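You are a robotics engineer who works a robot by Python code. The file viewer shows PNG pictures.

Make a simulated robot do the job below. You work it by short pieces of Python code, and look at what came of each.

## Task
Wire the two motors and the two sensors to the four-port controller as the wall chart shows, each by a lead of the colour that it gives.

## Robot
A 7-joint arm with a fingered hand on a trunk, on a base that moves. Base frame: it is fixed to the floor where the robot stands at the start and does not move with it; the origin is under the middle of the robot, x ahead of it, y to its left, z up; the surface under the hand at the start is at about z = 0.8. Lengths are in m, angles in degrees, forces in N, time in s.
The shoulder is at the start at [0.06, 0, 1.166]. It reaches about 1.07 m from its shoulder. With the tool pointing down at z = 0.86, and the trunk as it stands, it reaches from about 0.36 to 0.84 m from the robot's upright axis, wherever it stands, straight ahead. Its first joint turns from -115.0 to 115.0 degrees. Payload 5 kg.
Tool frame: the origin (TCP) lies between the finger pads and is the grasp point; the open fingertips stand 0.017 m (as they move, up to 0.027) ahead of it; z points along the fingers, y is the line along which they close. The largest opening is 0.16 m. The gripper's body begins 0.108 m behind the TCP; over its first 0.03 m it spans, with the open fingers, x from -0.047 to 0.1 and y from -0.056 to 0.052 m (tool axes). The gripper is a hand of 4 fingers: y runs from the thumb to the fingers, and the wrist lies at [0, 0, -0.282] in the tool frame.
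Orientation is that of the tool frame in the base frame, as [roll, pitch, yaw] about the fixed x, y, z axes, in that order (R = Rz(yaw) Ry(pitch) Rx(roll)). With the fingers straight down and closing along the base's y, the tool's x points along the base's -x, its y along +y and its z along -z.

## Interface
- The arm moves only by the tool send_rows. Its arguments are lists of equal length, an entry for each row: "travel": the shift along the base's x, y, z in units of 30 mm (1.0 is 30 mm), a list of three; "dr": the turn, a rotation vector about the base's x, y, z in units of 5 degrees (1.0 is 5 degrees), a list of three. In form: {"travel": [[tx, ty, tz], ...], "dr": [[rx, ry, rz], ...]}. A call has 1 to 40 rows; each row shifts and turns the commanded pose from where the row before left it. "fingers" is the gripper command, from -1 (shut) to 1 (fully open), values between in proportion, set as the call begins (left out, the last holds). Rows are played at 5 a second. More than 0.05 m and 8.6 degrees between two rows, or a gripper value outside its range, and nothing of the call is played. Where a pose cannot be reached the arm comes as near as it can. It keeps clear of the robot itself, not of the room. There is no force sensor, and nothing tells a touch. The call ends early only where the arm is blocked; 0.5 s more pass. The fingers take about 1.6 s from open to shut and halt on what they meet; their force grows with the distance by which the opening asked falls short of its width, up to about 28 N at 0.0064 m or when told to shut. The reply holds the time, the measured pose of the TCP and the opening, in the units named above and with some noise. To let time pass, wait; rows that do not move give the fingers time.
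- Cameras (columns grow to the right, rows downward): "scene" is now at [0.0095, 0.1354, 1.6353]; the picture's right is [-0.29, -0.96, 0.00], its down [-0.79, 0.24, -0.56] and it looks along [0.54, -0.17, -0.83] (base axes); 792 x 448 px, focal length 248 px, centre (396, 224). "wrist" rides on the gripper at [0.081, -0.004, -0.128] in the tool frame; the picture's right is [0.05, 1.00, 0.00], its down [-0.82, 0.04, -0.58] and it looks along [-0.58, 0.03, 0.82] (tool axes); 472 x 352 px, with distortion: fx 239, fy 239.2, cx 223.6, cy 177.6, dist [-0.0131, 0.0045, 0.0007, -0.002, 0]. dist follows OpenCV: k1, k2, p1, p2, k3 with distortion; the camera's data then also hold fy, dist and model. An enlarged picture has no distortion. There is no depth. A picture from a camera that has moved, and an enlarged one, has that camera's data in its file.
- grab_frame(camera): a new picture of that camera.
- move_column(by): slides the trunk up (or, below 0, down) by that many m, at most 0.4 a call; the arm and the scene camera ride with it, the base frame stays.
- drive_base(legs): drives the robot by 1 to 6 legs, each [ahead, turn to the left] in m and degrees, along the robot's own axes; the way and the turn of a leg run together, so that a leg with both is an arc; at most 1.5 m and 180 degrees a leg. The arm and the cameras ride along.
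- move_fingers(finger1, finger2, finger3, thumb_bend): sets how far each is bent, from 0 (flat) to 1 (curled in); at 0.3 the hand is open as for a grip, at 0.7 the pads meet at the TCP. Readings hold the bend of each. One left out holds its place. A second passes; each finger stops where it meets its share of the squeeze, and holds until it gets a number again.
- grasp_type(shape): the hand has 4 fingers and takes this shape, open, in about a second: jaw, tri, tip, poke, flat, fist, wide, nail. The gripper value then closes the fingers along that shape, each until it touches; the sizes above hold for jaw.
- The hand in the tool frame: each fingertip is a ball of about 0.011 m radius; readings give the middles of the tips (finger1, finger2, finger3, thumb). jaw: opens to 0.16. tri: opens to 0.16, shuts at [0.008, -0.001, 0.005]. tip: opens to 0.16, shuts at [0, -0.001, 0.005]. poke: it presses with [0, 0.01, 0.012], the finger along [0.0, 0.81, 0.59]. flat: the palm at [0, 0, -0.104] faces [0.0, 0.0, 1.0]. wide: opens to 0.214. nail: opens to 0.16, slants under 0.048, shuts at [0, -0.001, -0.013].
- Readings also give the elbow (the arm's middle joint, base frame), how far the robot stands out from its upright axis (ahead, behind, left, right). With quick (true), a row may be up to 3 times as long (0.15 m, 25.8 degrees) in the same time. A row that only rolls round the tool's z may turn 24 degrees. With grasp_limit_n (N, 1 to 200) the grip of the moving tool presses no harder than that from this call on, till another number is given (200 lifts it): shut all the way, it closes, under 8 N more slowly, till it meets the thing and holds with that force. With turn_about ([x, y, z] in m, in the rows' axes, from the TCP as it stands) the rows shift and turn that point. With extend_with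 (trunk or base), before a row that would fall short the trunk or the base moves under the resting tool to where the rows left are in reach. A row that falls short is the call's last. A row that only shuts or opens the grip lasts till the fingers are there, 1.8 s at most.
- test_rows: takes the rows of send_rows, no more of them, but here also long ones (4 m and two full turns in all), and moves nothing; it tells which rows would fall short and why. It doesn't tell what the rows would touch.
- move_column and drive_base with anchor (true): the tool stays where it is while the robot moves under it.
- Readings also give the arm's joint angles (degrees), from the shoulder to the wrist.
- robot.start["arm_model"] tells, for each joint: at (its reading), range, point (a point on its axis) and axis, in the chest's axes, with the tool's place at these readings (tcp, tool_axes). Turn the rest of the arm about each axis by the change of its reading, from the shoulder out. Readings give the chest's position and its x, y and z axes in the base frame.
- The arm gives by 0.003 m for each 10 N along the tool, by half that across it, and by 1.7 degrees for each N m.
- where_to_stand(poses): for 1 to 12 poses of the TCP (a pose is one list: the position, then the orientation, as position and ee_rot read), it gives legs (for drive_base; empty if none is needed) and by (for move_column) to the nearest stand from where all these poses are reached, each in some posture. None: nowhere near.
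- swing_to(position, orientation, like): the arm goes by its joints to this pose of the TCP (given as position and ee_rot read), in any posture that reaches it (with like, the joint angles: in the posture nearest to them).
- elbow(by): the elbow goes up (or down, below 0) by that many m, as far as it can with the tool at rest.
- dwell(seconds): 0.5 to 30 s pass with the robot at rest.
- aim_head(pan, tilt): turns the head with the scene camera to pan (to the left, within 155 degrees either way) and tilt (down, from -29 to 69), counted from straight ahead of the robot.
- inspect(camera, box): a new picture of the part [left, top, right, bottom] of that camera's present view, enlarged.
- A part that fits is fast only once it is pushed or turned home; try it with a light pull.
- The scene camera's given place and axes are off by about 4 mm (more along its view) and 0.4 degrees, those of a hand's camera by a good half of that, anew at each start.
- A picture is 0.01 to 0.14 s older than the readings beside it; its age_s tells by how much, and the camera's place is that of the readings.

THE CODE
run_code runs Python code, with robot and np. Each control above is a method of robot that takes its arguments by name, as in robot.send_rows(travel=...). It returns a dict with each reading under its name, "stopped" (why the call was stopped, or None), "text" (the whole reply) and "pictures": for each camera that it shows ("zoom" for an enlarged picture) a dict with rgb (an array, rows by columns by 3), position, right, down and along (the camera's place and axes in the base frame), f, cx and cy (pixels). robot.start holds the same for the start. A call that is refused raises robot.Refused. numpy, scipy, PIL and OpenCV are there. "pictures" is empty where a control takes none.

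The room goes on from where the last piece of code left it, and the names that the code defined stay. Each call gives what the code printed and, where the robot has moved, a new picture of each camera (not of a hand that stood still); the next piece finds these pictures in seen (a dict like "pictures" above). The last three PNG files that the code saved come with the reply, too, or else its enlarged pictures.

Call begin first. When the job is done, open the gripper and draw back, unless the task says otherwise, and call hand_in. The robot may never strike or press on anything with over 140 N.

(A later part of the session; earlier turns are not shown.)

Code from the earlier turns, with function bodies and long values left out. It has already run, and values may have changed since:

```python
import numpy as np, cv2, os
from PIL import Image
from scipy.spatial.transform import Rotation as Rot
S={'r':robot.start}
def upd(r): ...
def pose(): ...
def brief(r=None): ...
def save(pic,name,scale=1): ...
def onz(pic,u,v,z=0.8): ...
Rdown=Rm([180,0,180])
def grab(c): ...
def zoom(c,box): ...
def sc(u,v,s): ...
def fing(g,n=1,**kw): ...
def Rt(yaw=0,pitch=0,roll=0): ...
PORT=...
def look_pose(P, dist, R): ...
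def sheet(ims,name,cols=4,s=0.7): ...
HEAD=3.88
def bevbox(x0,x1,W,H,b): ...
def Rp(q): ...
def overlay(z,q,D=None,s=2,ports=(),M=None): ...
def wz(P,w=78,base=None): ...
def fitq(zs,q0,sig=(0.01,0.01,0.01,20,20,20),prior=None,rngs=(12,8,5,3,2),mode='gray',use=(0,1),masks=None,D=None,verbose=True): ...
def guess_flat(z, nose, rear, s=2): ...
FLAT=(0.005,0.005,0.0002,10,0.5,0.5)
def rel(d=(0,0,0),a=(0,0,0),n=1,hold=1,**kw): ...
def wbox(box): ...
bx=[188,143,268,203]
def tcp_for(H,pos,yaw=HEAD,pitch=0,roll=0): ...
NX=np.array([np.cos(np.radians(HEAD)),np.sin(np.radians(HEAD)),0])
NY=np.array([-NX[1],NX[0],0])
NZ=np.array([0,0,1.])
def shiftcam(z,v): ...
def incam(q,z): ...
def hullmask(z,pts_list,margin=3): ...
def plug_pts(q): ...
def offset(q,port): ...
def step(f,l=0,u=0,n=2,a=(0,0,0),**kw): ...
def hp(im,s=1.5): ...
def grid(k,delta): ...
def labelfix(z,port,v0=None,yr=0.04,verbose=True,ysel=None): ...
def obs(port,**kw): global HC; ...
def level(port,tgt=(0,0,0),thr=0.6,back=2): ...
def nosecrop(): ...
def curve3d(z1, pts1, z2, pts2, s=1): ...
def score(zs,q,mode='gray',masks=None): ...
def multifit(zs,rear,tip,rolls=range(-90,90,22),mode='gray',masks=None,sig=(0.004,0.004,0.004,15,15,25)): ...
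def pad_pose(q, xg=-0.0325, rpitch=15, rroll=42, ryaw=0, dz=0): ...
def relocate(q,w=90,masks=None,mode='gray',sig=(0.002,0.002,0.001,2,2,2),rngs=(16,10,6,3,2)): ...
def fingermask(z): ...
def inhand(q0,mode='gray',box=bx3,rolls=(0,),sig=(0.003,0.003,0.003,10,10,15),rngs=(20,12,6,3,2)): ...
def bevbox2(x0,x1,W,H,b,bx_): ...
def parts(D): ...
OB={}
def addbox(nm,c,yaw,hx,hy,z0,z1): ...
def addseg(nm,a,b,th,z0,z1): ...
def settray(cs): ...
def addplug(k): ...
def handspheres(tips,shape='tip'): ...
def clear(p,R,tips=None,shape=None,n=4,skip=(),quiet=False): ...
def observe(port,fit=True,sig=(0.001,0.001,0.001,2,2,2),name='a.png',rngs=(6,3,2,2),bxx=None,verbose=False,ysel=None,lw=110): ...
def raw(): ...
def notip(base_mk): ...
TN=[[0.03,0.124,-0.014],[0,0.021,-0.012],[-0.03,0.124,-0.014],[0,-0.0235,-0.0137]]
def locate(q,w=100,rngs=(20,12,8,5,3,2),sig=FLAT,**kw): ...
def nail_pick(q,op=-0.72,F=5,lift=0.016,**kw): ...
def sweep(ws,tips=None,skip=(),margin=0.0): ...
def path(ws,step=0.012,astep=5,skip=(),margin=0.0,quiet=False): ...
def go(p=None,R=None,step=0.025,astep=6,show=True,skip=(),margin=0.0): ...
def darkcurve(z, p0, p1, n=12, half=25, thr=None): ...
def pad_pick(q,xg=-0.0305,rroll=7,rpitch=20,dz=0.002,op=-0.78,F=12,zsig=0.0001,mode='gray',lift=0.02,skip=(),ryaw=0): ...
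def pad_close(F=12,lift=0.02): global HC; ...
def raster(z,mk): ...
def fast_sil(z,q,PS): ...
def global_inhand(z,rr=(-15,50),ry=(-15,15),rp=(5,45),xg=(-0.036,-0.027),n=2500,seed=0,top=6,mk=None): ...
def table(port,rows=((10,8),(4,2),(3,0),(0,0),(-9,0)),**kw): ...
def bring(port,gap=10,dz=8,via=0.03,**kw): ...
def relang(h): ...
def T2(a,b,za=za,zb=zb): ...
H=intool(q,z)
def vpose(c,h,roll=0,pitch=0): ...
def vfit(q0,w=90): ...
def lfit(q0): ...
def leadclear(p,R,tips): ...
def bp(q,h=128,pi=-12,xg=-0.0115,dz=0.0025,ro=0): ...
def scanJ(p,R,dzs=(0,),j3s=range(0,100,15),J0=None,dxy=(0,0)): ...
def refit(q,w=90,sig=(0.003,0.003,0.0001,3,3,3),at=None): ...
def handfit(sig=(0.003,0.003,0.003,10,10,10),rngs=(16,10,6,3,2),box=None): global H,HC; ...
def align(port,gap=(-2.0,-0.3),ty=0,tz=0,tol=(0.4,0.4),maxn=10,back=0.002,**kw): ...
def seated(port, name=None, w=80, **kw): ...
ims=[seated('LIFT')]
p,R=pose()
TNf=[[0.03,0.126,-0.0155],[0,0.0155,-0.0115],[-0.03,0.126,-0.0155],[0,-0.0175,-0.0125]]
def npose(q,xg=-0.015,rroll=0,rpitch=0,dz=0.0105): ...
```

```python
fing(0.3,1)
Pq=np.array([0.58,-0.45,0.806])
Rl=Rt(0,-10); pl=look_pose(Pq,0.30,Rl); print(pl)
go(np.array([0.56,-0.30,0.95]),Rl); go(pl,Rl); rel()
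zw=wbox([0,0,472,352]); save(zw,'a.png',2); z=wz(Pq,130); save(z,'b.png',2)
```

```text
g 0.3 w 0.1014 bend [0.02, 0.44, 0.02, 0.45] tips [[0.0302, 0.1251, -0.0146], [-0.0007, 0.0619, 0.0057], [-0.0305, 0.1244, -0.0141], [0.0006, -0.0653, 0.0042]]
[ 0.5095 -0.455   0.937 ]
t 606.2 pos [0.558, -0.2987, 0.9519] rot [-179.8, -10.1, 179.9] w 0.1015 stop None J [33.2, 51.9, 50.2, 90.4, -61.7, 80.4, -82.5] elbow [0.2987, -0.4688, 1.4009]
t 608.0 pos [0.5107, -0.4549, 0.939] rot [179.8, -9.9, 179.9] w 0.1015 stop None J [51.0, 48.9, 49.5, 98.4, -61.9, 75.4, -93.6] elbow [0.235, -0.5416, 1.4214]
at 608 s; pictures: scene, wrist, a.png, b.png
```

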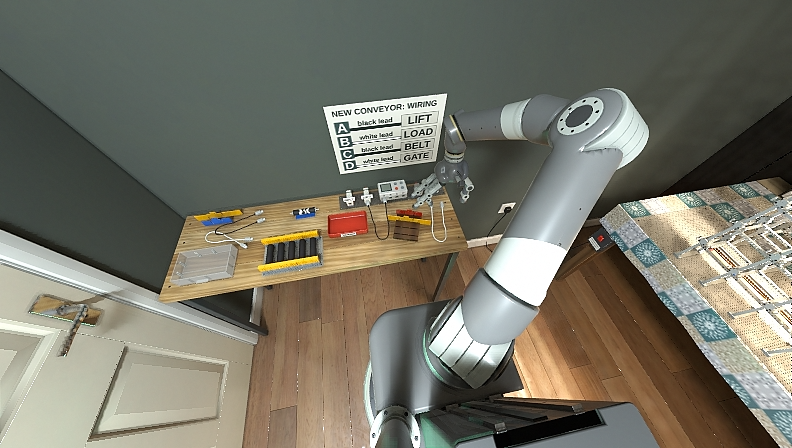

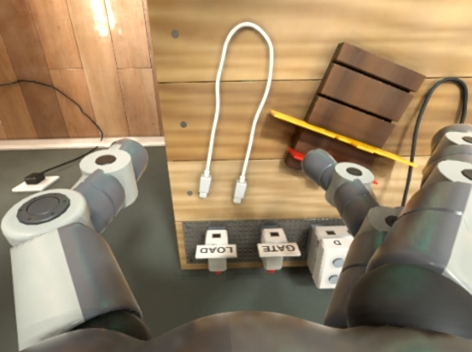

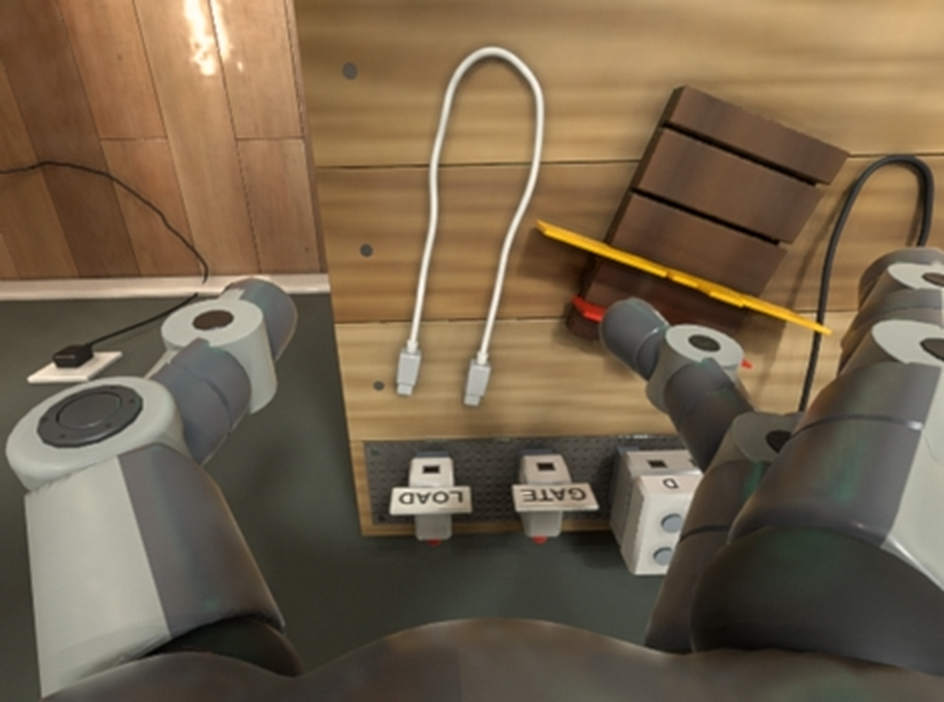

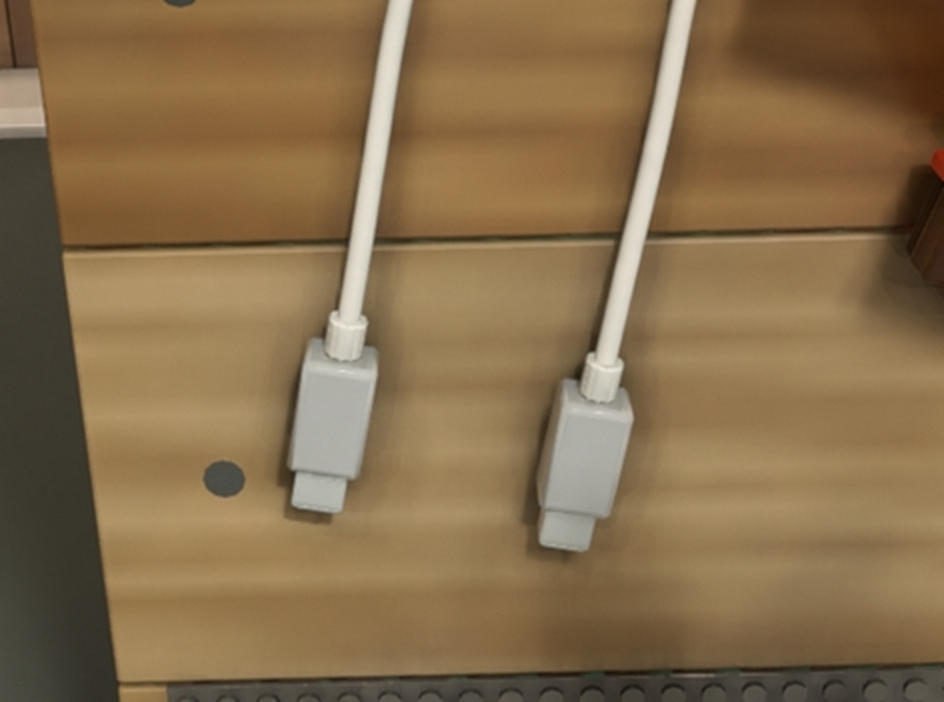

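```python
for p in [(360,530),(345,420),(325,250),(298,20)]: print(np.round(onz(zw,*sc(*p,2),0.80),4))
qR=fitq(z,guess_flat(z,(325,475),(342,372)),FLAT,rngs=(10,6,3,2)); qL=fitq(z,guess_flat(z,(574,515),(596,418)),FLAT,rngs=(10,6,3,2))
print(OB['table'])
addbox('Lplug',qL[:3]+Rp(qL)[:,0]*-0.0065,qL[3],0.0155,0.0065,0.8,0.812)
TNo=[[0.03,0.124,-0.014],[0,0.021,-0.012],[-0.03,0.124,-0.014],[0,-0.0235,-0.0137]]
for rr,rp in ((0,0),(6,15),(10,15),(10,20),(10,25),(14,20)):
    pg,Rg=npose(qR,rroll=rr,rpitch=rp,dz=0.0115); print(rr,rp,end=' '); clear(pg,Rg,tips=TNo,shape='nail',n=5)
    hs=handspheres(TNo,'nail'); P=np.array([h[1] for h in hs])@Rg.T+pg; lo=P[:,2]-np.array([h[2] for h in hs]); print('   ',[(hs[i][0],round(lo[i],4),P[i,1].round(3)) for i in np.argsort(lo)[:4]],[ (h[0],round(l,4)) for h,l in zip(hs,lo) if 'nail' in h[0]])
```

```text
[ 0.7423 -0.5123  0.8   ]
[ 0.6381 -0.5199  0.8   ]
[ 0.5179 -0.5267  0.8   ]
[ 0.4042 -0.5331  0.8   ]
q [ 0.6018 -0.4768  0.8063] [-7.9  0.  -0.1] n 57 med 0.24 sd [0.19 0.09 0.2 ] [0.4 0.5 0.5]
q [ 0.6081 -0.4312  0.8063] [-7.7 -0.  -0. ] n 56 med 0.05 sd [0.19 0.08 0.2 ] [0.4 0.5 0.4]
(array([0.527, 0.05 , 0.78 ]), array([[ 0.9977, -0.0677,  0.    ],
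       [ 0.0677,  0.9977,  0.    ],
       [ 0.    ,  0.    ,  1.    ]]), array([0.185, 0.56 , 0.02 ]))
0 0 [(-4.5, 'block', 'f1_0'), (-1.2, 'Lplug', 'f2_0'), (1.5, 'GATE', 'f3_0'), (3.1, 'GATElab', 'f3_drum1'), (3.8, 'table', 'f2nail')]
    [('f2nail', np.float64(0.8038), np.float64(-0.456)), ('thumbnail', np.float64(0.804), np.float64(-0.496)), ('f2_0', np.float64(0.8068), np.float64(-0.453)), ('thumb0', np.float64(0.807), np.float64(-0.498))] [('thumbnail', np.float64(0.804)), ('f2nail', np.float64(0.8038))]
6 15 [(-1.9, 'block', 'f1_0'), (1.8, 'table', 'thumbnail'), (2.4, 'Lplug', 'f2_0'), (7.8, 'GATE', 'f3_0'), (8.0, 'red', 'f1_0')]
    [('thumbnail', np.float64(0.8018), np.float64(-0.495)), ('thumbdrum1', np.float64(0.8035), np.float64(-0.521)), ('thumb0', np.float64(0.8041), np.float64(-0.498)), ('thumb0', np.float64(0.8045), np.float64(-0.503))] [('thumbnail', np.float64(0.8018)), ('f2nail', np.float64(0.8057))]
10 15 [(0.4, 'table', 'thumbnail'), (5.0, 'Lplug', 'f2_0'), (6.1, 'GATElab', 'f3_0'), (6.4, 'block', 'f1_0'), (7.0, 'GATE', 'f3_0')]
    [('thumbdrum1', np.float64(0.8), np.float64(-0.521)), ('thumbnail', np.float64(0.8004), np.float64(-0.495)), ('thumbdrum1', np.float64(0.802), np.float64(-0.53)), ('thumb0', np.float64(0.8024), np.float64(-0.499))] [('thumbnail', np.float64(0.8004)), ('f2nail', np.float64(0.807))]
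10 20 [(0.3, 'table', 'thumbnail'), (3.6, 'block', 'f1_0'), (4.7, 'Lplug', 'f2_0'), (7.7, 'GATElab', 'f3_0'), (7.7, 'red', 'f1_0')]
    [('thumbdrum1', np.float64(0.7989), np.float64(-0.521)), ('thumbnail', np.float64(0.8003), np.float64(-0.495)), ('thumbdrum1', np.float64(0.8007), np.float64(-0.53)), ('thumb0', np.float64(0.8021), np.float64(-0.499))] [('thumbnail', np.float64(0.8003)), ('f2nail', np.float64(0.807))]
10 25 [(0.3, 'table', 'thumbnail'), (0.8, 'block', 'f1_0'), (4.2, 'Lplug', 'f2_0'), (5.3, 'red', 'f1_0'), (9.8, 'GATElab', 'f3_0')]
    [('thumbdrum1', np.float64(0.7976), np.float64(-0.521)), ('thumbdrum1', np.float64(0.7994), np.float64(-0.53)), ('thumbnail', np.float64(0.8003), np.float64(-0.495)), ('thumb0', np.float64(0.8015), np.float64(-0.524))] [('thumbnail', np.float64(0.8003)), ('f2nail', np.float64(0.807))]
14 20 [(-1.1, 'table', 'thumbnail'), (7.3, 'Lplug', 'f2_0'), (8.4, 'GATElab', 'f3_0'), (8.6, 'GATE', 'f3_0'), (9.9, 'red', 'f1_0')]
    [('thumbdrum1', np.float64(0.7955), np.float64(-0.52)), ('thumbdrum1', np.float64(0.7967), np.float64(-0.53)), ('thumb1', np.float64(0.7985), np.float64(-0.525)), ('thumb0', np.float64(0.7985), np.float64(-0.525))] [('thumbnail', np.float64(0.7989)), ('f2nail', np.float64(0.8082))]
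at 608 s; pictures: none, as the robot has not moved
```

```python
OB['table']=(np.array([0.527,0.045,0.78]),OB['table'][1],np.array([0.2,0.57,0.02]))
upd(robot.grasp_type(shape='nail')); fing(-0.72,1)
NK=dict(xg=-0.0155,rroll=8,rpitch=15,dz=0.0112)
def flatq(q): return np.r_[q[:2],0.8063,q[3],0,0]
pg,Rg=npose(qR,**NK); go(pg+[0,0,0.04],Rg); rel()
z,qR=refit(qR,sig=(0.003,0.003,0.0001,3,0.3,0.3)); ims=[overlay(z,qR,s=1)]
pg,Rg=npose(flatq(qR),**NK); d=pg-pose()[0]; print(d); rel([d[0],d[1],d[2]+0.014],n=3)
z,qR=refit(qR,sig=(0.003,0.003,0.0001,3,0.3,0.3)); ims.append(overlay(z,qR,s=1))
pg,Rg=npose(flatq(qR),**NK); d=pg-pose()[0]; print(d); rel([d[0]*0.7,d[1]*0.7,d[2]+0.004],n=3)
z,qR=refit(qR,sig=(0.003,0.003,0.0001,3,0.3,0.3)); ims.append(overlay(z,qR,s=1))
pg,Rg=npose(flatq(qR),**NK); d=pg-pose()[0]; print(d); brief(); print(S['r']['fingertips']); sheet(ims,'a.png',3,0.9)
```

```text
g -0.72 w 0.0241 bend [0.04, 0.71, 0.05, 0.53] tips [[0.0309, 0.1228, -0.0127], [0.0006, 0.019, -0.0131], [-0.0305, 0.1211, -0.0129], [-0.0007, -0.0275, -0.014]]
t 613.8 pos [0.5893, -0.4759, 0.8453] rot [172.1, 14.7, 170.0] w 0.022 stop None J [56.6, 56.9, 45.8, 104.5, -68.8, 33.3, -63.8] elbow [0.2256, -0.5881, 1.3751]
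score 0.97 [ 0.6017 -0.4767  0.8063 -7.981   0.122  -0.1233]
[-0.0026  0.002  -0.0395]
score 0.93 [ 0.602  -0.4765  0.8063 -7.6791  0.614  -0.0098]
[ 0.002  -0.0021 -0.0127]
score 0.96 [ 0.602  -0.4774  0.8063 -7.7931  0.6814 -0.1388]
[-0.0003 -0.0001 -0.0041]
t 616.5 pos [0.5873, -0.4746, 0.8097] rot [172.1, 14.7, 170.0] w 0.022 stop None J [54.1, 59.6, 41.9, 103.8, -71.1, 29.3, -60.0] elbow [0.2451, -0.5867, 1.3581]
[[0.03, 0.1254, -0.0157], [0.0005, 0.0209, -0.0117], [-0.0301, 0.125, -0.0151], [0.0002, -0.0238, -0.0145]]
at 617 s; pictures: scene, wrist, a.png
```

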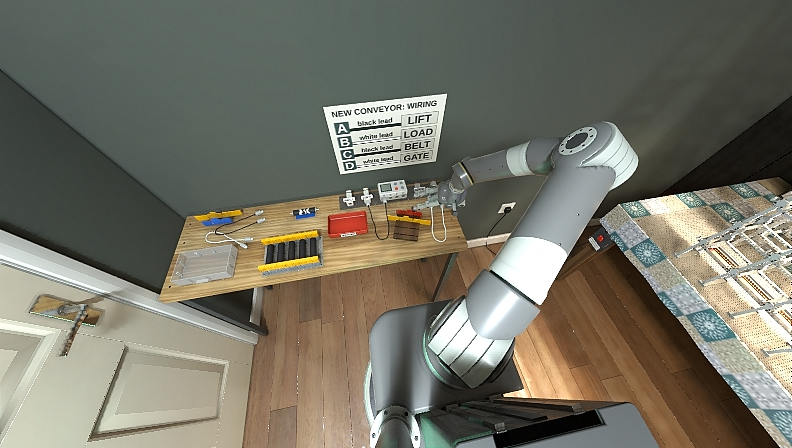

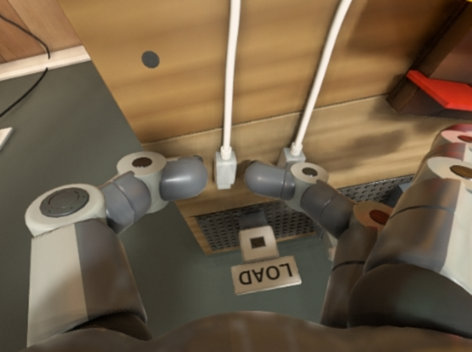

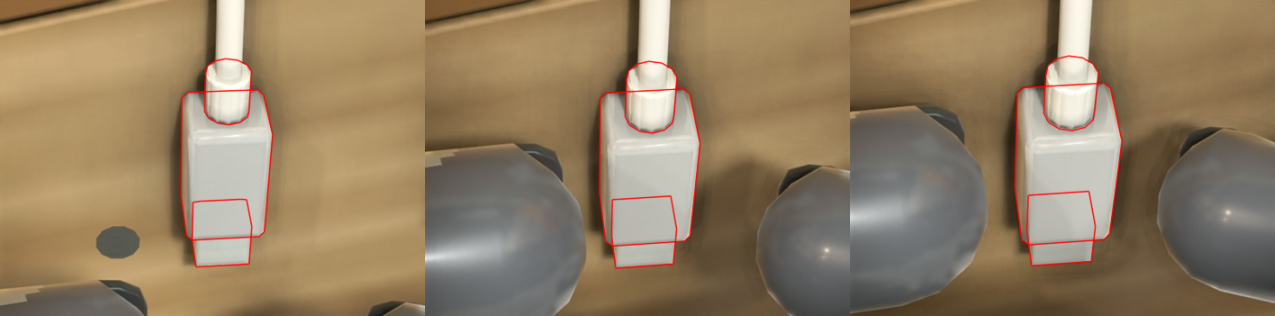

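```python
rel([0,0,-0.0043],n=2); brief()
z,qR=refit(qR,sig=(0.003,0.003,0.0001,3,0.3,0.3)); ims=[overlay(z,qR,s=1)]; HC=incam(qR,z); pg,Rg=npose(flatq(qR),**NK); print(pg-pose()[0])
fing(-1,2,grasp_limit_n=5); ims.append(wbox(bx)['rgb'])
rel([0,0,0.016],n=2); upd(robot.move_fingers(finger1=0,finger3=0))
z,q=handfit(box=bx); ims.append(overlay(z,q,s=1,M=S['M'][0])); sheet(ims,'a.png',3,0.9); print(S['r']['fingertips'])
```

```text
t 617.4 pos [0.587, -0.4738, 0.806] rot [172.1, 14.7, 170.0] w 0.022 stop None J [53.7, 59.9, 41.5, 103.6, -71.3, 28.9, -59.7] elbow [0.2467, -0.5872, 1.3557]
score 0.88 [ 0.602  -0.4774  0.8064 -7.9898  0.3943 -0.4267]
[-0.     -0.0008 -0.0004]
g -1 w 0.0068 bend [0.15, 0.74, 0.15, 0.59] tips [[0.0307, 0.109, -0.003], [-0.0001, 0.0123, -0.0116], [-0.0302, 0.1067, -0.0012], [0.0002, -0.0168, -0.0138]]
score 0.94 q [ 0.6035 -0.4783  0.8212 -7.9124 -2.7639  7.8108] rel [-0.2 -0.3 12.2] pinch in plug [-18.3   0.2  14.3] dep 167.8
[[0.0298, 0.1166, -0.0089], [-0.0001, 0.0123, -0.0116], [-0.0305, 0.1139, -0.0062], [0.0, -0.0165, -0.0132]]
at 621 s; pictures: scene, wrist, a.png
```

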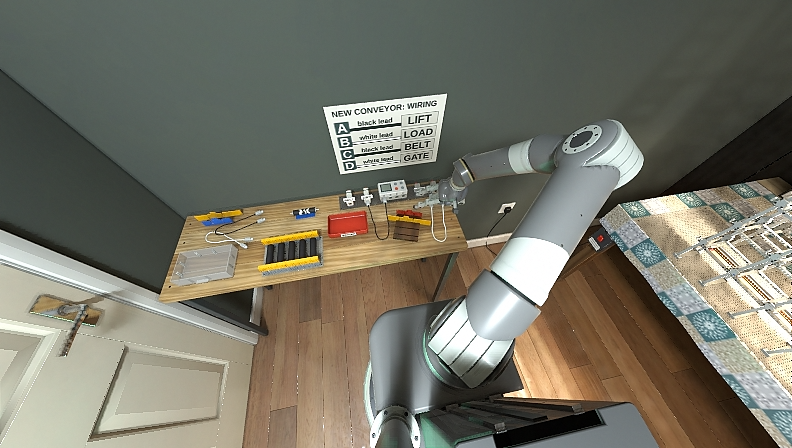

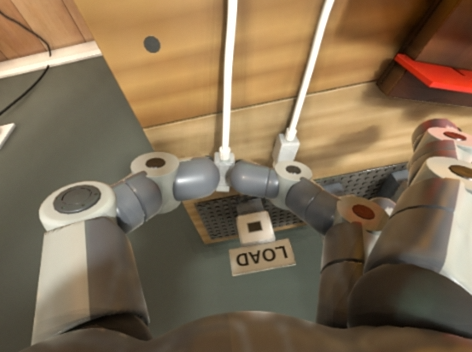

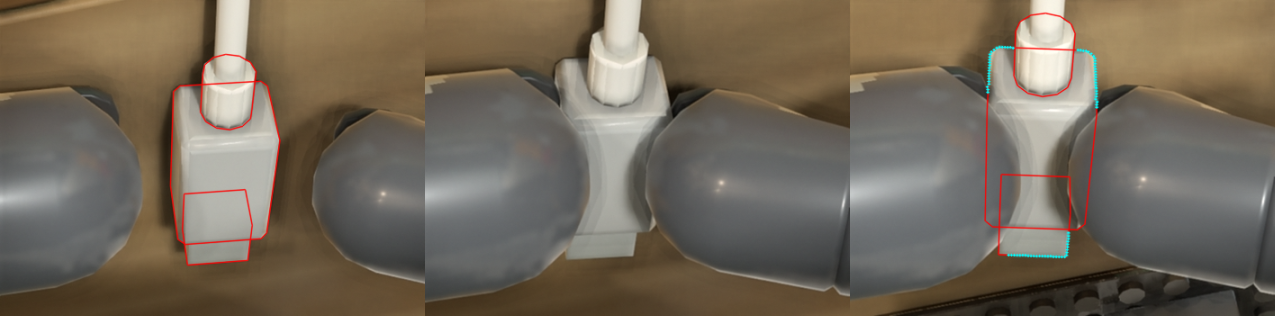

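```python
tail=q[:3]-Rp(q)[:,0]*0.024+NZ*0.012
def bytail(tail,yaw,pitch=0,roll=0):
    Rq=Rp(np.r_[0,0,0,yaw,pitch,roll]); return tcp_for(H,np.array(tail)+Rq[:,0]*0.024,yaw,pitch,roll)
p,R=bytail(tail+[-0.01,0,0.02],-8,0,12); go(p,R); ims=[wbox([150,60,310,200])['rgb']]
p,R=bytail(tail+[-0.01,0,0.02],22,0,12); go(p,R); rel(); ims.append(wbox([150,60,310,200])['rgb'])
sheet(ims,'a.png',2,1.3)
```

```text
t 622.1 pos [0.578, -0.4731, 0.8544] rot [167.7, 12.0, 169.0] w 0.1236 stop None J [61.4, 58.7, 50.3, 103.9, -63.0, 37.6, -72.8] elbow [0.2075, -0.6107, 1.3674]
t 623.6 pos [0.5774, -0.4727, 0.8522] rot [167.8, 11.7, -160.7] w 0.1236 stop None J [63.5, 66.4, 56.7, 95.4, -63.3, 54.4, -114.8] elbow [0.2133, -0.6306, 1.3196]
at 624 s; pictures: scene, wrist, a.png
```

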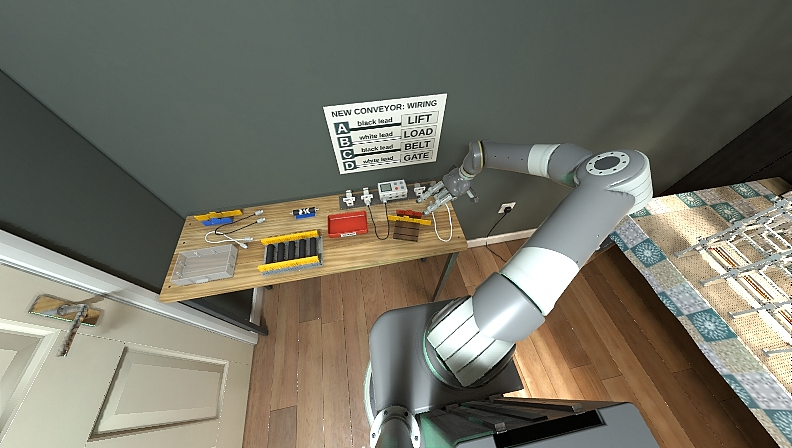

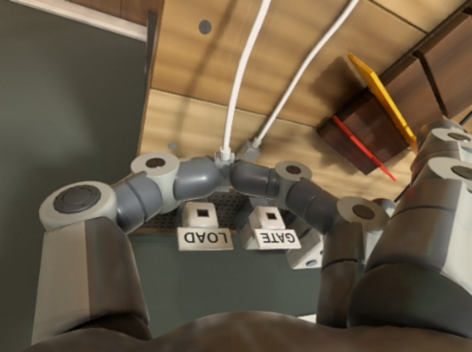

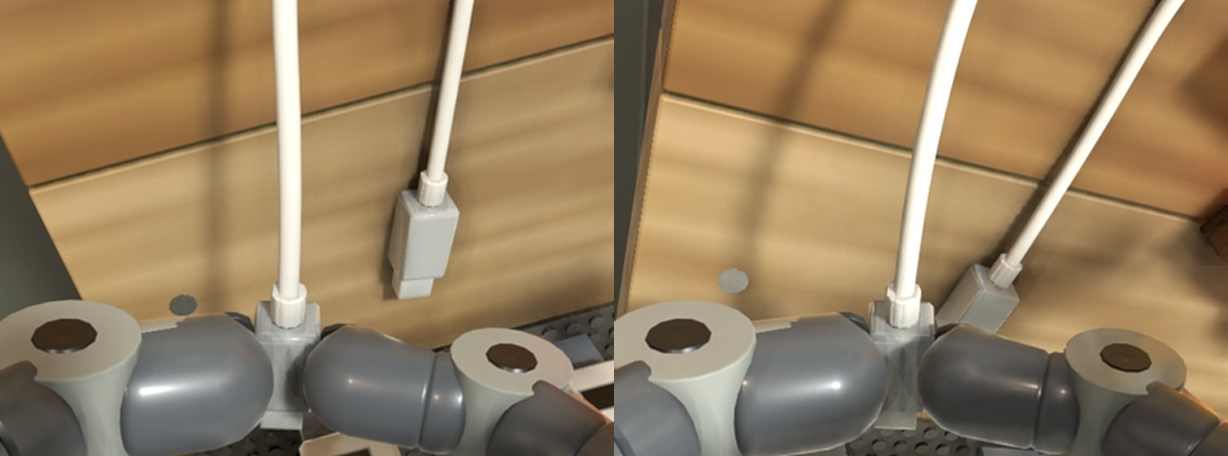

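```python
OB.pop('Lplug')
def top(box=(380,185,470,255)): return zoom('scene',list(box))['rgb']
ims=[]
p,R=bytail([0.57,-0.474,0.835],-8,0,8); go(p,R); rel(); ims.append(wbox([0,0,472,352])['rgb'])
p,R=bytail([0.52,-0.474,0.835],-8,0,12); go(p,R,step=0.01); rel(); ims.append(wbox([0,0,472,352])['rgb'])
sheet(ims,'a.png',2,1.3)
```

```text
t 625.7 pos [0.5754, -0.4735, 0.8376] rot [171.8, 12.0, 170.2] w 0.1236 stop None J [57.2, 57.8, 46.6, 104.3, -67.8, 36.6, -66.7] elbow [0.2256, -0.5968, 1.3698]
t 627.6 pos [0.5285, -0.4752, 0.8387] rot [168.1, 12.2, 169.1] w 0.1236 stop None J [64.6, 56.0, 48.3, 112.2, -66.0, 31.4, -67.0] elbow [0.1903, -0.617, 1.3828]
at 628 s; pictures: scene, wrist, a.png
```

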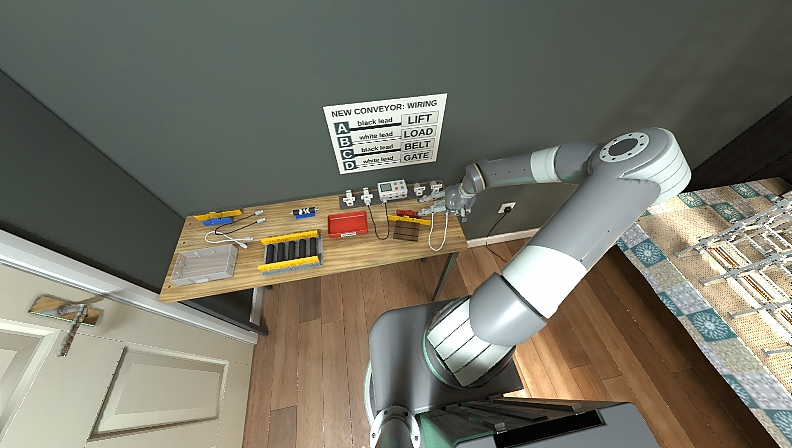

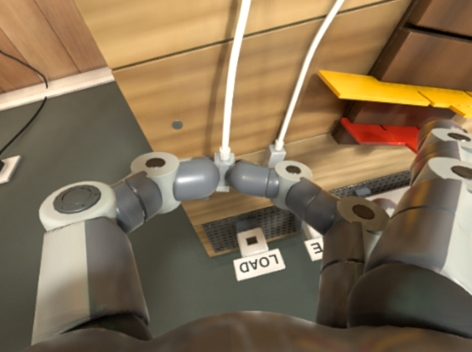

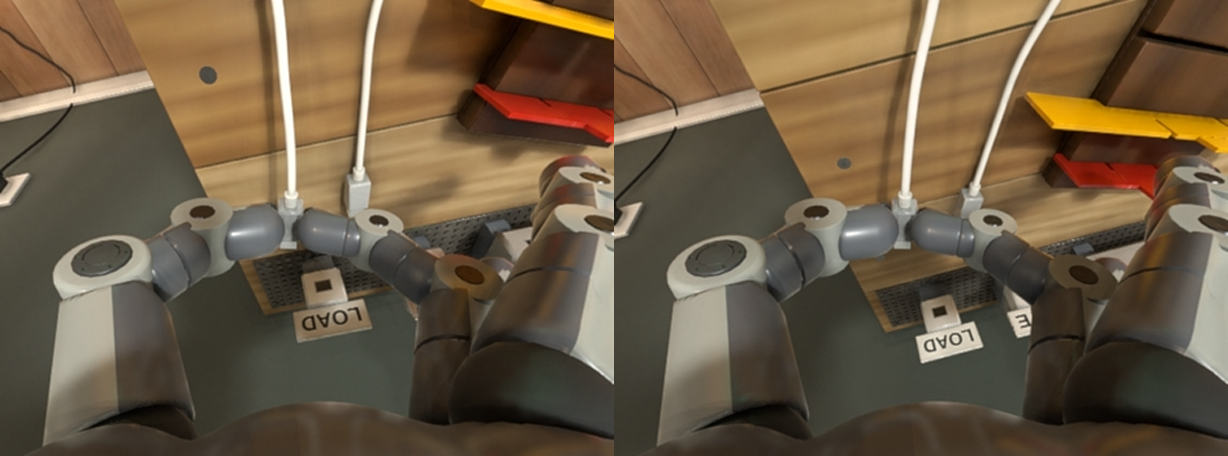

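```python
z,q=handfit(box=bx,sig=(0.001,0.001,0.001,3,3,3),rngs=(5,3,2)); print(H[0],S['r']['fingertips'])
for yaw,roll,pitch in ((0,0,0),(4,4,0),(6,5,0),(6,5,-3),(8,6,0)):
    print('yaw,roll,pitch',yaw,roll,pitch)
    for gap in (4,0,-3,-5,-9):
        Rq=Rp(np.r_[0,0,0,HEAD+yaw,pitch,roll]); p,R=tcp_for(H,PORT['B']-NX*gap/1000-Rq[:,0]*0.009,HEAD+yaw,pitch,roll); print('  ',gap,end=' '); clear(p,R)
print(OB['LIFT'],OB['LIFTlab'])
```

```text
score 0.94 q [ 0.546  -0.4785  0.8377 -8.2083 -0.6008 11.5643] rel [ 0.1 -0.4 11.8] pinch in plug [-20.1  -0.3  13.1] dep 168.1
[-0.017  -0.0009  0.0046] [[0.0305, 0.1189, -0.0104], [-0.0001, 0.0123, -0.0116], [-0.0305, 0.1139, -0.0062], [0.0, -0.0165, -0.0132]]
yaw,roll,pitch 0 0 0
   4 [(-10.8, 'LIFT', 'f3_0'), (-8.0, 'LIFTlab', 'f3_0'), (-1.6, 'plugLIFT', 'f3_0'), (-0.9, 'tray3', 'f1_0')]
   0 [(-11.9, 'LIFT', 'f3_0'), (-11.9, 'LIFTlab', 'f3_0'), (-1.3, 'plugLIFT', 'f3_0'), (-0.9, 'tray3', 'f1_0')]
   -3 [(-13.0, 'LIFTlab', 'f3_0'), (-11.9, 'LIFT', 'f3_0'), (-0.9, 'tray3', 'f1_0'), (-0.1, 'plugLIFT', 'f3_0')]
   -5 [(-13.1, 'LIFTlab', 'f3_0'), (-11.9, 'LIFT', 'f3_0'), (-0.9, 'tray3', 'f1_0'), (-0.6, 'plugA', 'f2_0')]
   -9 [(-11.9, 'LIFT', 'f3_0'), (-9.4, 'LIFTlab', 'f3_0'), (-0.9, 'tray3', 'f1_0'), (-0.8, 'plugA', 'f2_0')]
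yaw,roll,pitch 4 4 0
   4 [(-1.9, 'LIFT', 'f3_0'), (-0.9, 'LIFTlab', 'f3_0'), (4.5, 'plugLIFT', 'f3_0'), (6.4, 'bootA', 'f2_0')]
   0 [(-5.2, 'LIFT', 'f3_0'), (-4.9, 'LIFTlab', 'f3_0'), (4.3, 'plugA', 'f2_0'), (4.5, 'plugLIFT', 'f3_0')]
   -3 [(-7.9, 'LIFTlab', 'f3_0'), (-7.0, 'LIFT', 'f3_0'), (2.9, 'plugA', 'f2_0'), (4.5, 'plugLIFT', 'f3_0')]
   -5 [(-9.9, 'LIFTlab', 'f3_0'), (-7.5, 'LIFT', 'f3_0'), (2.2, 'plugA', 'f2_0'), (4.5, 'plugLIFT', 'f3_0')]
   -9 [(-13.1, 'LIFTlab', 'f3_0'), (-7.5, 'LIFT', 'f3_0'), (1.8, 'plugA', 'f2_0'), (5.0, 'plugLIFT', 'f3_0')]
yaw,roll,pitch 6 5 0
   4 [(2.5, 'LIFT', 'f3_0'), (3.0, 'LIFTlab', 'f3_0'), (6.2, 'plugLIFT', 'f3_0'), (7.5, 'bootA', 'f2_0')]
   0 [(-1.0, 'LIFTlab', 'f3_0'), (-0.9, 'LIFT', 'f3_0'), (5.4, 'plugA', 'f2_0'), (6.2, 'plugLIFT', 'f3_0')]
   -3 [(-4.0, 'LIFTlab', 'f3_0'), (-3.2, 'LIFT', 'f3_0'), (4.0, 'plugA', 'f2_0'), (6.2, 'plugLIFT', 'f3_0')]
   -5 [(-6.0, 'LIFTlab', 'f3_0'), (-4.4, 'LIFT', 'f3_0'), (3.4, 'plugA', 'f2_0'), (6.2, 'plugLIFT', 'f3_0')]
   -9 [(-10.0, 'LIFTlab', 'f3_0'), (-5.5, 'LIFT', 'f3_0'), (2.9, 'plugA', 'f2_0'), (5.1, 'ctrl', 'thumbdrum1')]
yaw,roll,pitch 6 5 -3
   4 [(3.7, 'LIFT', 'f3_0'), (4.2, 'LIFTlab', 'f3_0'), (6.3, 'plugLIFT', 'f3_0'), (6.4, 'bootA', 'f2_0')]
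   0 [(0.2, 'LIFT', 'f3_0'), (0.2, 'LIFTlab', 'f3_0'), (5.0, 'plugA', 'f2_0'), (6.3, 'plugLIFT', 'f3_0')]
   -3 [(-2.8, 'LIFTlab', 'f3_0'), (-2.2, 'LIFT', 'f3_0'), (3.4, 'plugA', 'f2_0'), (6.3, 'plugLIFT', 'f3_0')]
   -5 [(-4.8, 'LIFTlab', 'f3_0'), (-3.6, 'LIFT', 'f3_0'), (2.6, 'plugA', 'f2_0'), (6.3, 'plugLIFT', 'f3_0')]
   -9 [(-8.8, 'LIFTlab', 'f3_0'), (-5.3, 'LIFT', 'f3_0'), (1.8, 'plugA', 'f2_0'), (6.2, 'ctrl', 'thumbdrum1')]
yaw,roll,pitch 8 6 0
   4 [(6.9, 'LIFT', 'f3_0'), (6.9, 'LIFTlab', 'f3_0'), (7.9, 'plugLIFT', 'f3_0'), (8.6, 'bootA', 'f2_0')]
   0 [(2.9, 'LIFTlab', 'f3_0'), (3.4, 'LIFT', 'f3_0'), (6.6, 'plugA', 'f2_0'), (7.9, 'plugLIFT', 'f3_0')]
   -3 [(-0.1, 'LIFTlab', 'f3_0'), (1.0, 'LIFT', 'f3_0'), (5.2, 'plugA', 'f2_0'), (7.9, 'plugLIFT', 'f3_0')]
   -5 [(-2.1, 'LIFTlab', 'f3_0'), (-0.5, 'LIFT', 'f3_0'), (4.6, 'plugA', 'f2_0'), (7.5, 'ctrl', 'thumbdrum1')]
   -9 [(-6.1, 'LIFTlab', 'f3_0'), (-2.7, 'LIFT', 'f3_0'), (3.5, 'ctrl', 'thumbdrum1'), (4.0, 'plugA', 'f2_0')]
(array([ 0.6632, -0.1516,  0.8265]), array([[ 0.9977, -0.0677,  0.    ],
       [ 0.0677,  0.9977,  0.    ],
       [ 0.    ,  0.    ,  1.    ]]), array([0.033 , 0.0135, 0.0265])) (array([ 0.6337, -0.1536,  0.8622]), array([[ 0.9977, -0.0677,  0.    ],
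       [ 0.0677,  0.9977,  0.    ],
       [ 0.    ,  0.    ,  1.    ]]), array([0.0015, 0.0238, 0.0103]))
at 628 s; pictures: 1453_zoom.png
```

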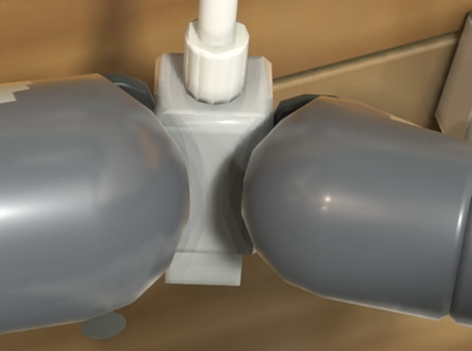

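```python
upd(robot.move_fingers(finger1=0,finger3=0)); print(S['r']['fingertips'])
upd(robot.aim_head(pan=-10,tilt=56)); ims=[]
ws=[bytail([0.575,-0.47,0.862],-5,0,12),bytail([0.585,-0.42,0.868],0,0,12)]
path(ws,step=0.01); rel(); ims.append(wbox([0,0,472,352])['rgb']); ims.append(top())
path([bytail([0.59,-0.36,0.868],4,0,12)],step=0.008); rel(); ims.append(wbox([0,0,472,352])['rgb']); ims.append(top())
sheet(ims,'a.png',2,1)
```

```text
[[0.0296, 0.1227, -0.0123], [-0.0001, 0.0123, -0.0116], [-0.0295, 0.1189, -0.01], [0.0, -0.0165, -0.0132]]
t 632.7 pos [0.5927, -0.4192, 0.8712] rot [167.7, 11.3, 176.8] w 0.1282 stop None J [57.5, 59.7, 53.9, 101.9, -64.0, 43.4, -77.7] elbow [0.2298, -0.5952, 1.3625]
t 635.2 pos [0.5959, -0.3577, 0.8691] rot [167.9, 11.3, -178.7] w 0.1282 stop None J [51.6, 59.2, 53.6, 102.9, -64.5, 42.4, -75.0] elbow [0.2566, -0.5683, 1.3645]
at 636 s; pictures: scene, wrist, a.png
```

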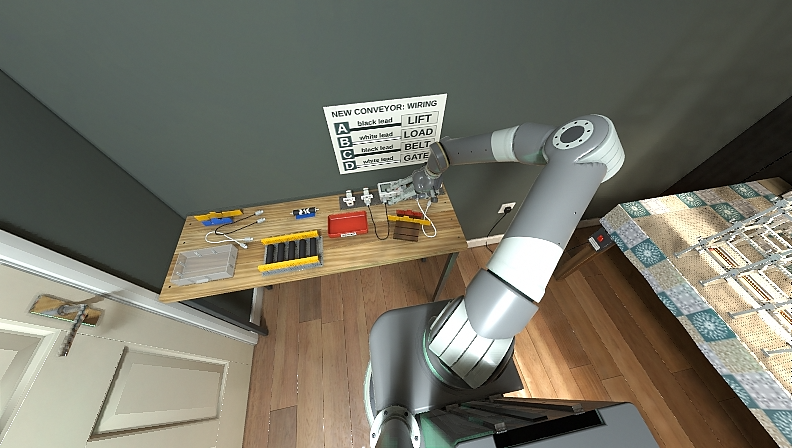

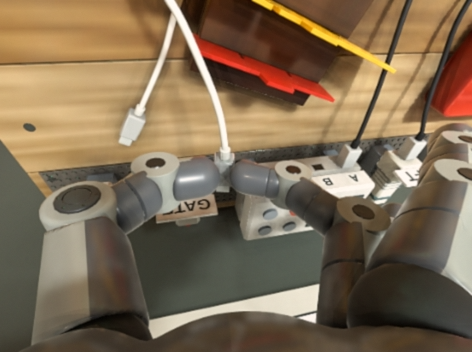

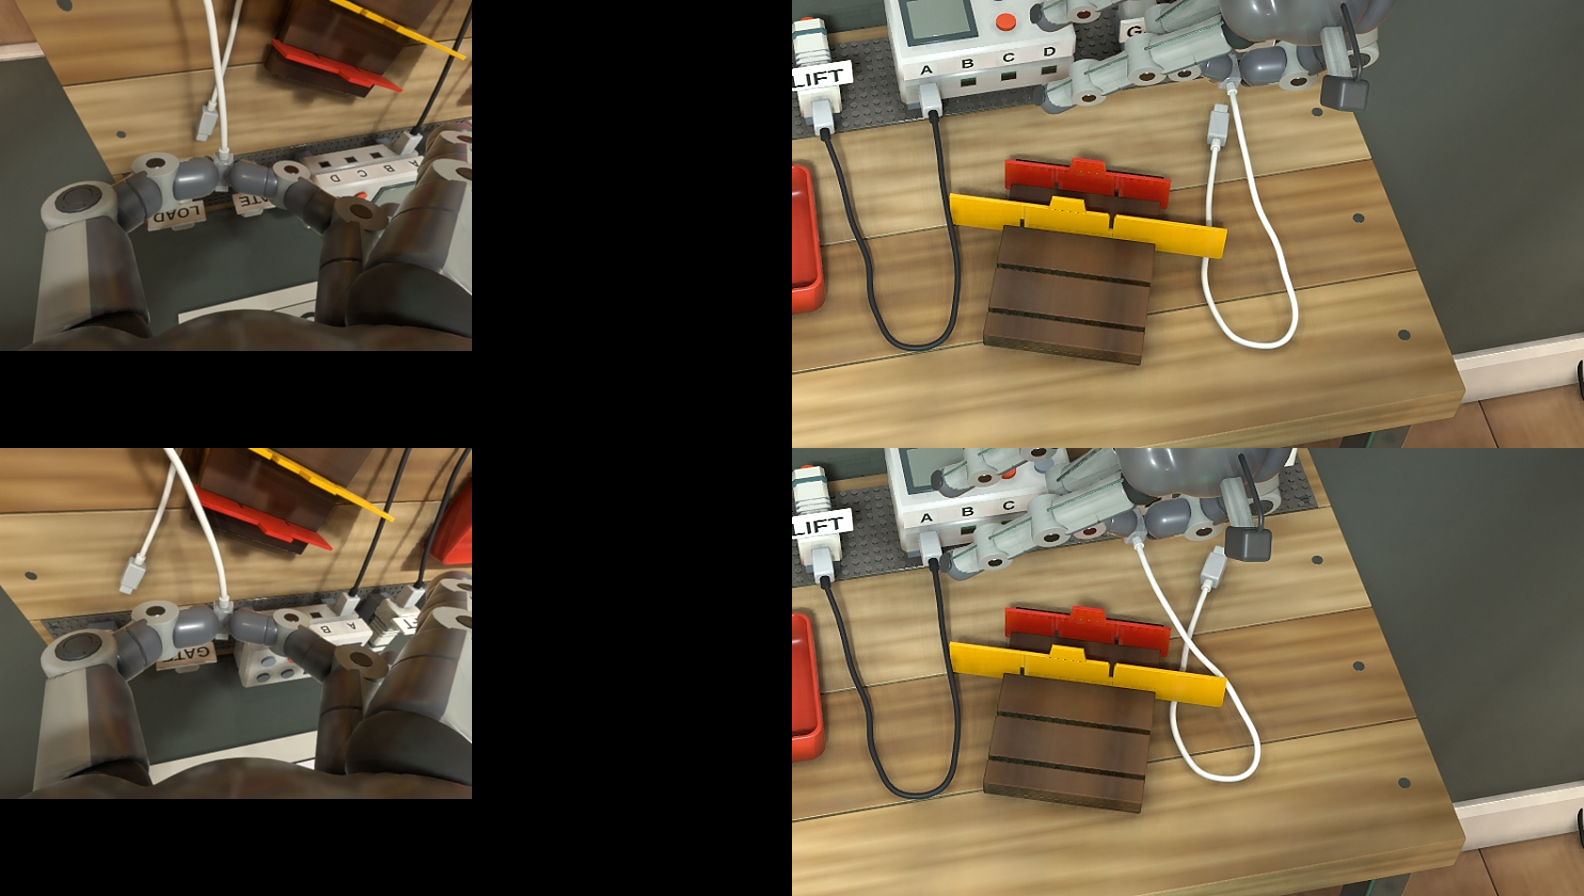

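```python
ims=[]
path([bytail([0.588,-0.338,0.858],15,0,10),bytail([0.585,-0.340,0.842],20,0,8)],step=0.006); rel(); ims.append(wbox([60,0,380,240])['rgb']); ims.append(top((390,185,460,245)))
sheet(ims,'a.png',2,1.2)
```

```text
t 637.6 pos [0.5916, -0.336, 0.8387] rot [171.7, 11.9, -161.9] w 0.1282 stop None J [48.4, 62.8, 53.0, 101.7, -69.9, 44.3, -86.6] elbow [0.2743, -0.5624, 1.3432]
at 638 s; pictures: scene, wrist, a.png
```

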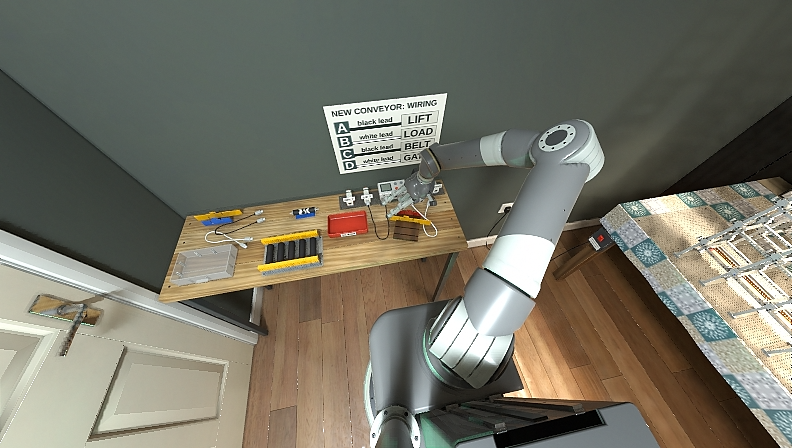

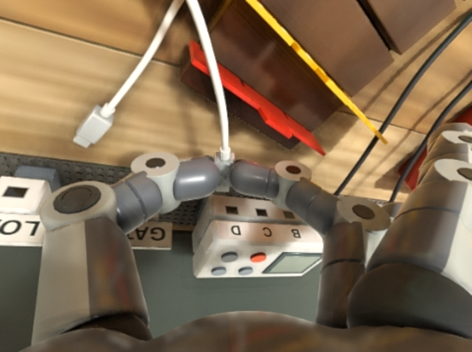

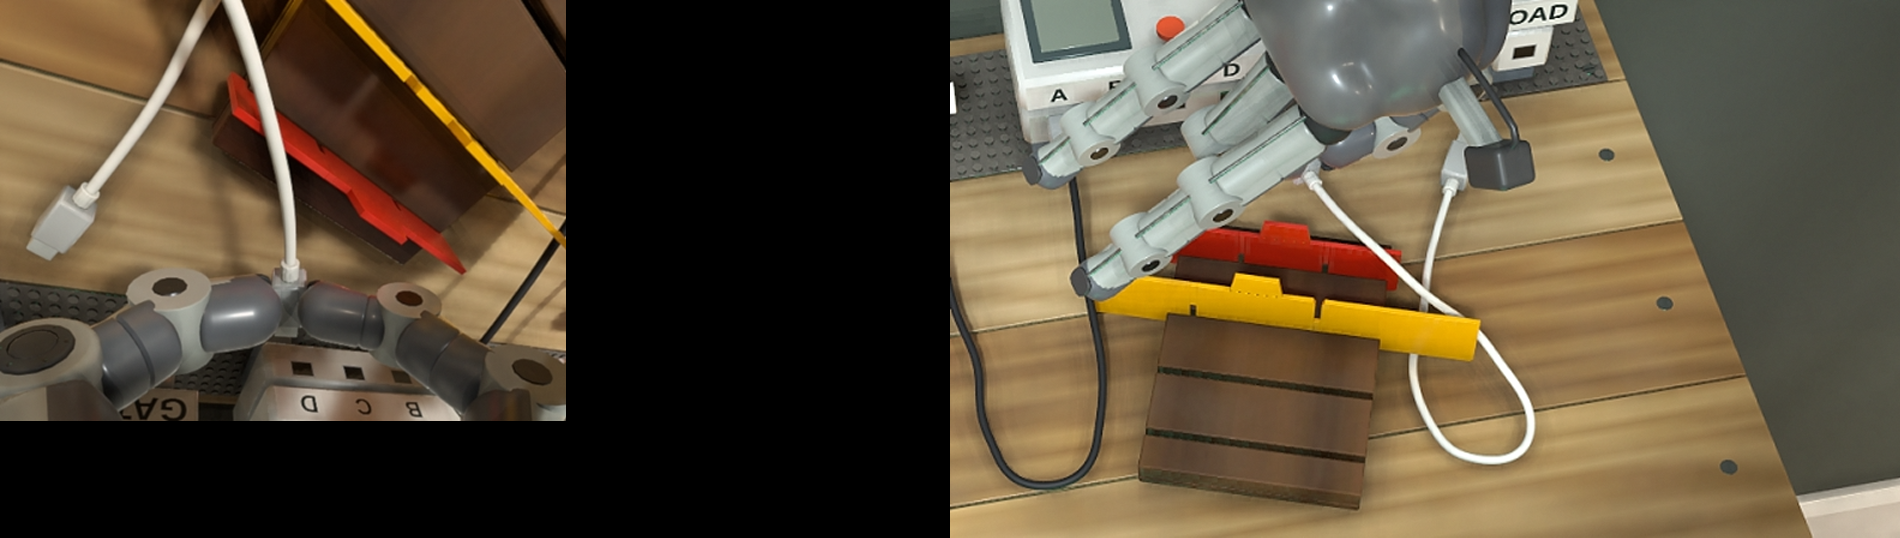

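```python
def Hn(rp,xg=-0.016,rr=0,dz=0.0):  # plug in tool for a nail grip, nails at xg
    q0=np.zeros(6); R=Rot.from_euler('x',rr,degrees=True).as_matrix()@Rot.from_euler('y',-rp,degrees=True).as_matrix()@Rdown
    p=np.array([xg,0,dz])-R@np.array([0,-0.0005,0.001]); return (R.T@(-p),R.T)
print(Hn(12,-0.0174)[0],H[0])
f3s={0.128:-0.017,0.122:-0.0125,0.116:-0.008,0.110:-0.004}
for port in ('LOAD','GATE'):
 for rp in (15,25,32):
  for yaw,roll in ((0,0),(3,3),(5,4)):
    out=[]
    for y3,z3 in f3s.items():
        tips=[[0.03,0.127,-0.016],[0,0.0123,-0.0116],[-0.03,y3,z3],[0,-0.0165,-0.0132]]; m=[]
        for gap in (4,0,-9):
            Rq=Rp(np.r_[0,0,0,HEAD+yaw,0,roll]); p,R=tcp_for(Hn(rp),PORT[port]-NX*gap/1000-Rq[:,0]*0.009,HEAD+yaw,0,roll); m.append(clear(p,R,tips=tips,shape='nail',quiet=True))
        out.append(m)
    print(port,rp,yaw,roll,out)
```

```text
[-0.017  -0.0005  0.0046] [-0.017  -0.0009  0.0046]
LOAD 15 0 0 [[-7.2, -11.0, -11.4], [-4.5, -5.4, -5.4], [-1.8, -3.8, -6.8], [-3.5, -7.1, -10.8]]
LOAD 15 3 3 [[-0.4, -4.2, -9.7], [0.7, -2.1, -4.0], [2.7, 0.0, -5.7], [0.6, -3.1, -10.8]]
LOAD 15 5 4 [[4.1, 0.3, -7.6], [4.6, 1.4, -3.2], [6.4, 3.1, -4.3], [3.7, -0.0, -8.3]]
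LOAD 25 0 0 [[-2.5, -6.5, -11.4], [-1.9, -4.5, -5.4], [1.8, 0.7, -4.6], [0.1, -2.9, -9.6]]
LOAD 25 3 3 [[4.6, 0.7, -7.0], [4.3, 1.0, -3.6], [6.3, 4.1, -2.0], [3.6, 0.3, -7.1]]
LOAD 25 5 4 [[5.3, 5.6, -2.2], [5.3, 4.9, -1.3], [5.3, 6.9, 0.0], [5.3, 2.9, -4.7]]
LOAD 32 0 0 [[1.2, -2.8, -11.4], [0.6, -2.5, -5.4], [3.1, 1.3, -1.7], [2.2, -0.5, -6.7]]
LOAD 32 3 3 [[7.6, 4.8, -3.1], [7.2, 3.8, -2.3], [7.6, 5.7, 0.8], [5.3, 2.3, -4.5]]
LOAD 32 5 4 [[5.0, 8.7, 1.9], [5.0, 8.1, 1.2], [5.0, 8.7, 2.7], [5.0, 4.6, -2.4]]
GATE 15 0 0 [[-7.3, -11.3, -19.7], [-8.4, -12.4, -21.4], [-9.6, -13.6, -22.6], [-10.6, -14.6, -23.6]]
GATE 15 3 3 [[-0.6, -4.6, -13.0], [-2.1, -6.1, -15.1], [-3.6, -7.6, -16.6], [-4.9, -8.9, -17.9]]
GATE 15 5 4 [[3.8, -0.2, -9.0], [2.1, -1.9, -10.9], [0.4, -3.6, -12.6], [-1.1, -5.1, -14.1]]
GATE 25 0 0 [[-2.5, -6.5, -15.5], [-4.4, -8.4, -17.4], [-6.3, -10.3, -19.3], [-8.0, -12.0, -21.0]]
GATE 25 3 3 [[-0.3, 0.4, -7.8], [-0.3, -2.1, -11.1], [-0.3, -4.3, -13.3], [-2.3, -6.3, -15.3]]
GATE 25 5 4 [[0.9, 0.5, -3.0], [0.9, 0.5, -6.9], [0.9, -0.3, -9.3], [0.9, -2.5, -11.5]]
GATE 32 0 0 [[-4.4, -3.1, -11.9], [-4.4, -5.2, -14.2], [-4.4, -7.6, -16.6], [-5.7, -9.7, -18.7]]
GATE 32 3 3 [[-3.3, -2.4, -3.6], [-3.3, -2.4, -7.8], [-3.3, -2.4, -10.6], [-3.3, -4.0, -13.0]]
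GATE 32 5 4 [[-2.6, -3.3, -0.6], [-2.6, -3.3, -3.3], [-2.6, -3.3, -6.7], [-2.6, -3.3, -9.3]]
at 638 s; pictures: none, as the robot has not moved
```

```python
TB_=(390,185,470,250); ims=[]
path([bytail([0.588,-0.36,0.862],12,0,10),bytail([0.585,-0.44,0.862],0,0,10),bytail([0.58,-0.49,0.85],0,0,10)],step=0.008); rel(); ims.append(top(TB_))
sheet(ims,'a.png',1,1.3)
```

```text
t 643.1 pos [0.5874, -0.4918, 0.8516] rot [169.7, 11.5, 177.6] w 0.1283 stop None J [61.7, 61.7, 52.0, 98.8, -64.1, 44.6, -86.2] elbow [0.2166, -0.6181, 1.3488]
at 644 s; pictures: scene, wrist, a.png
```

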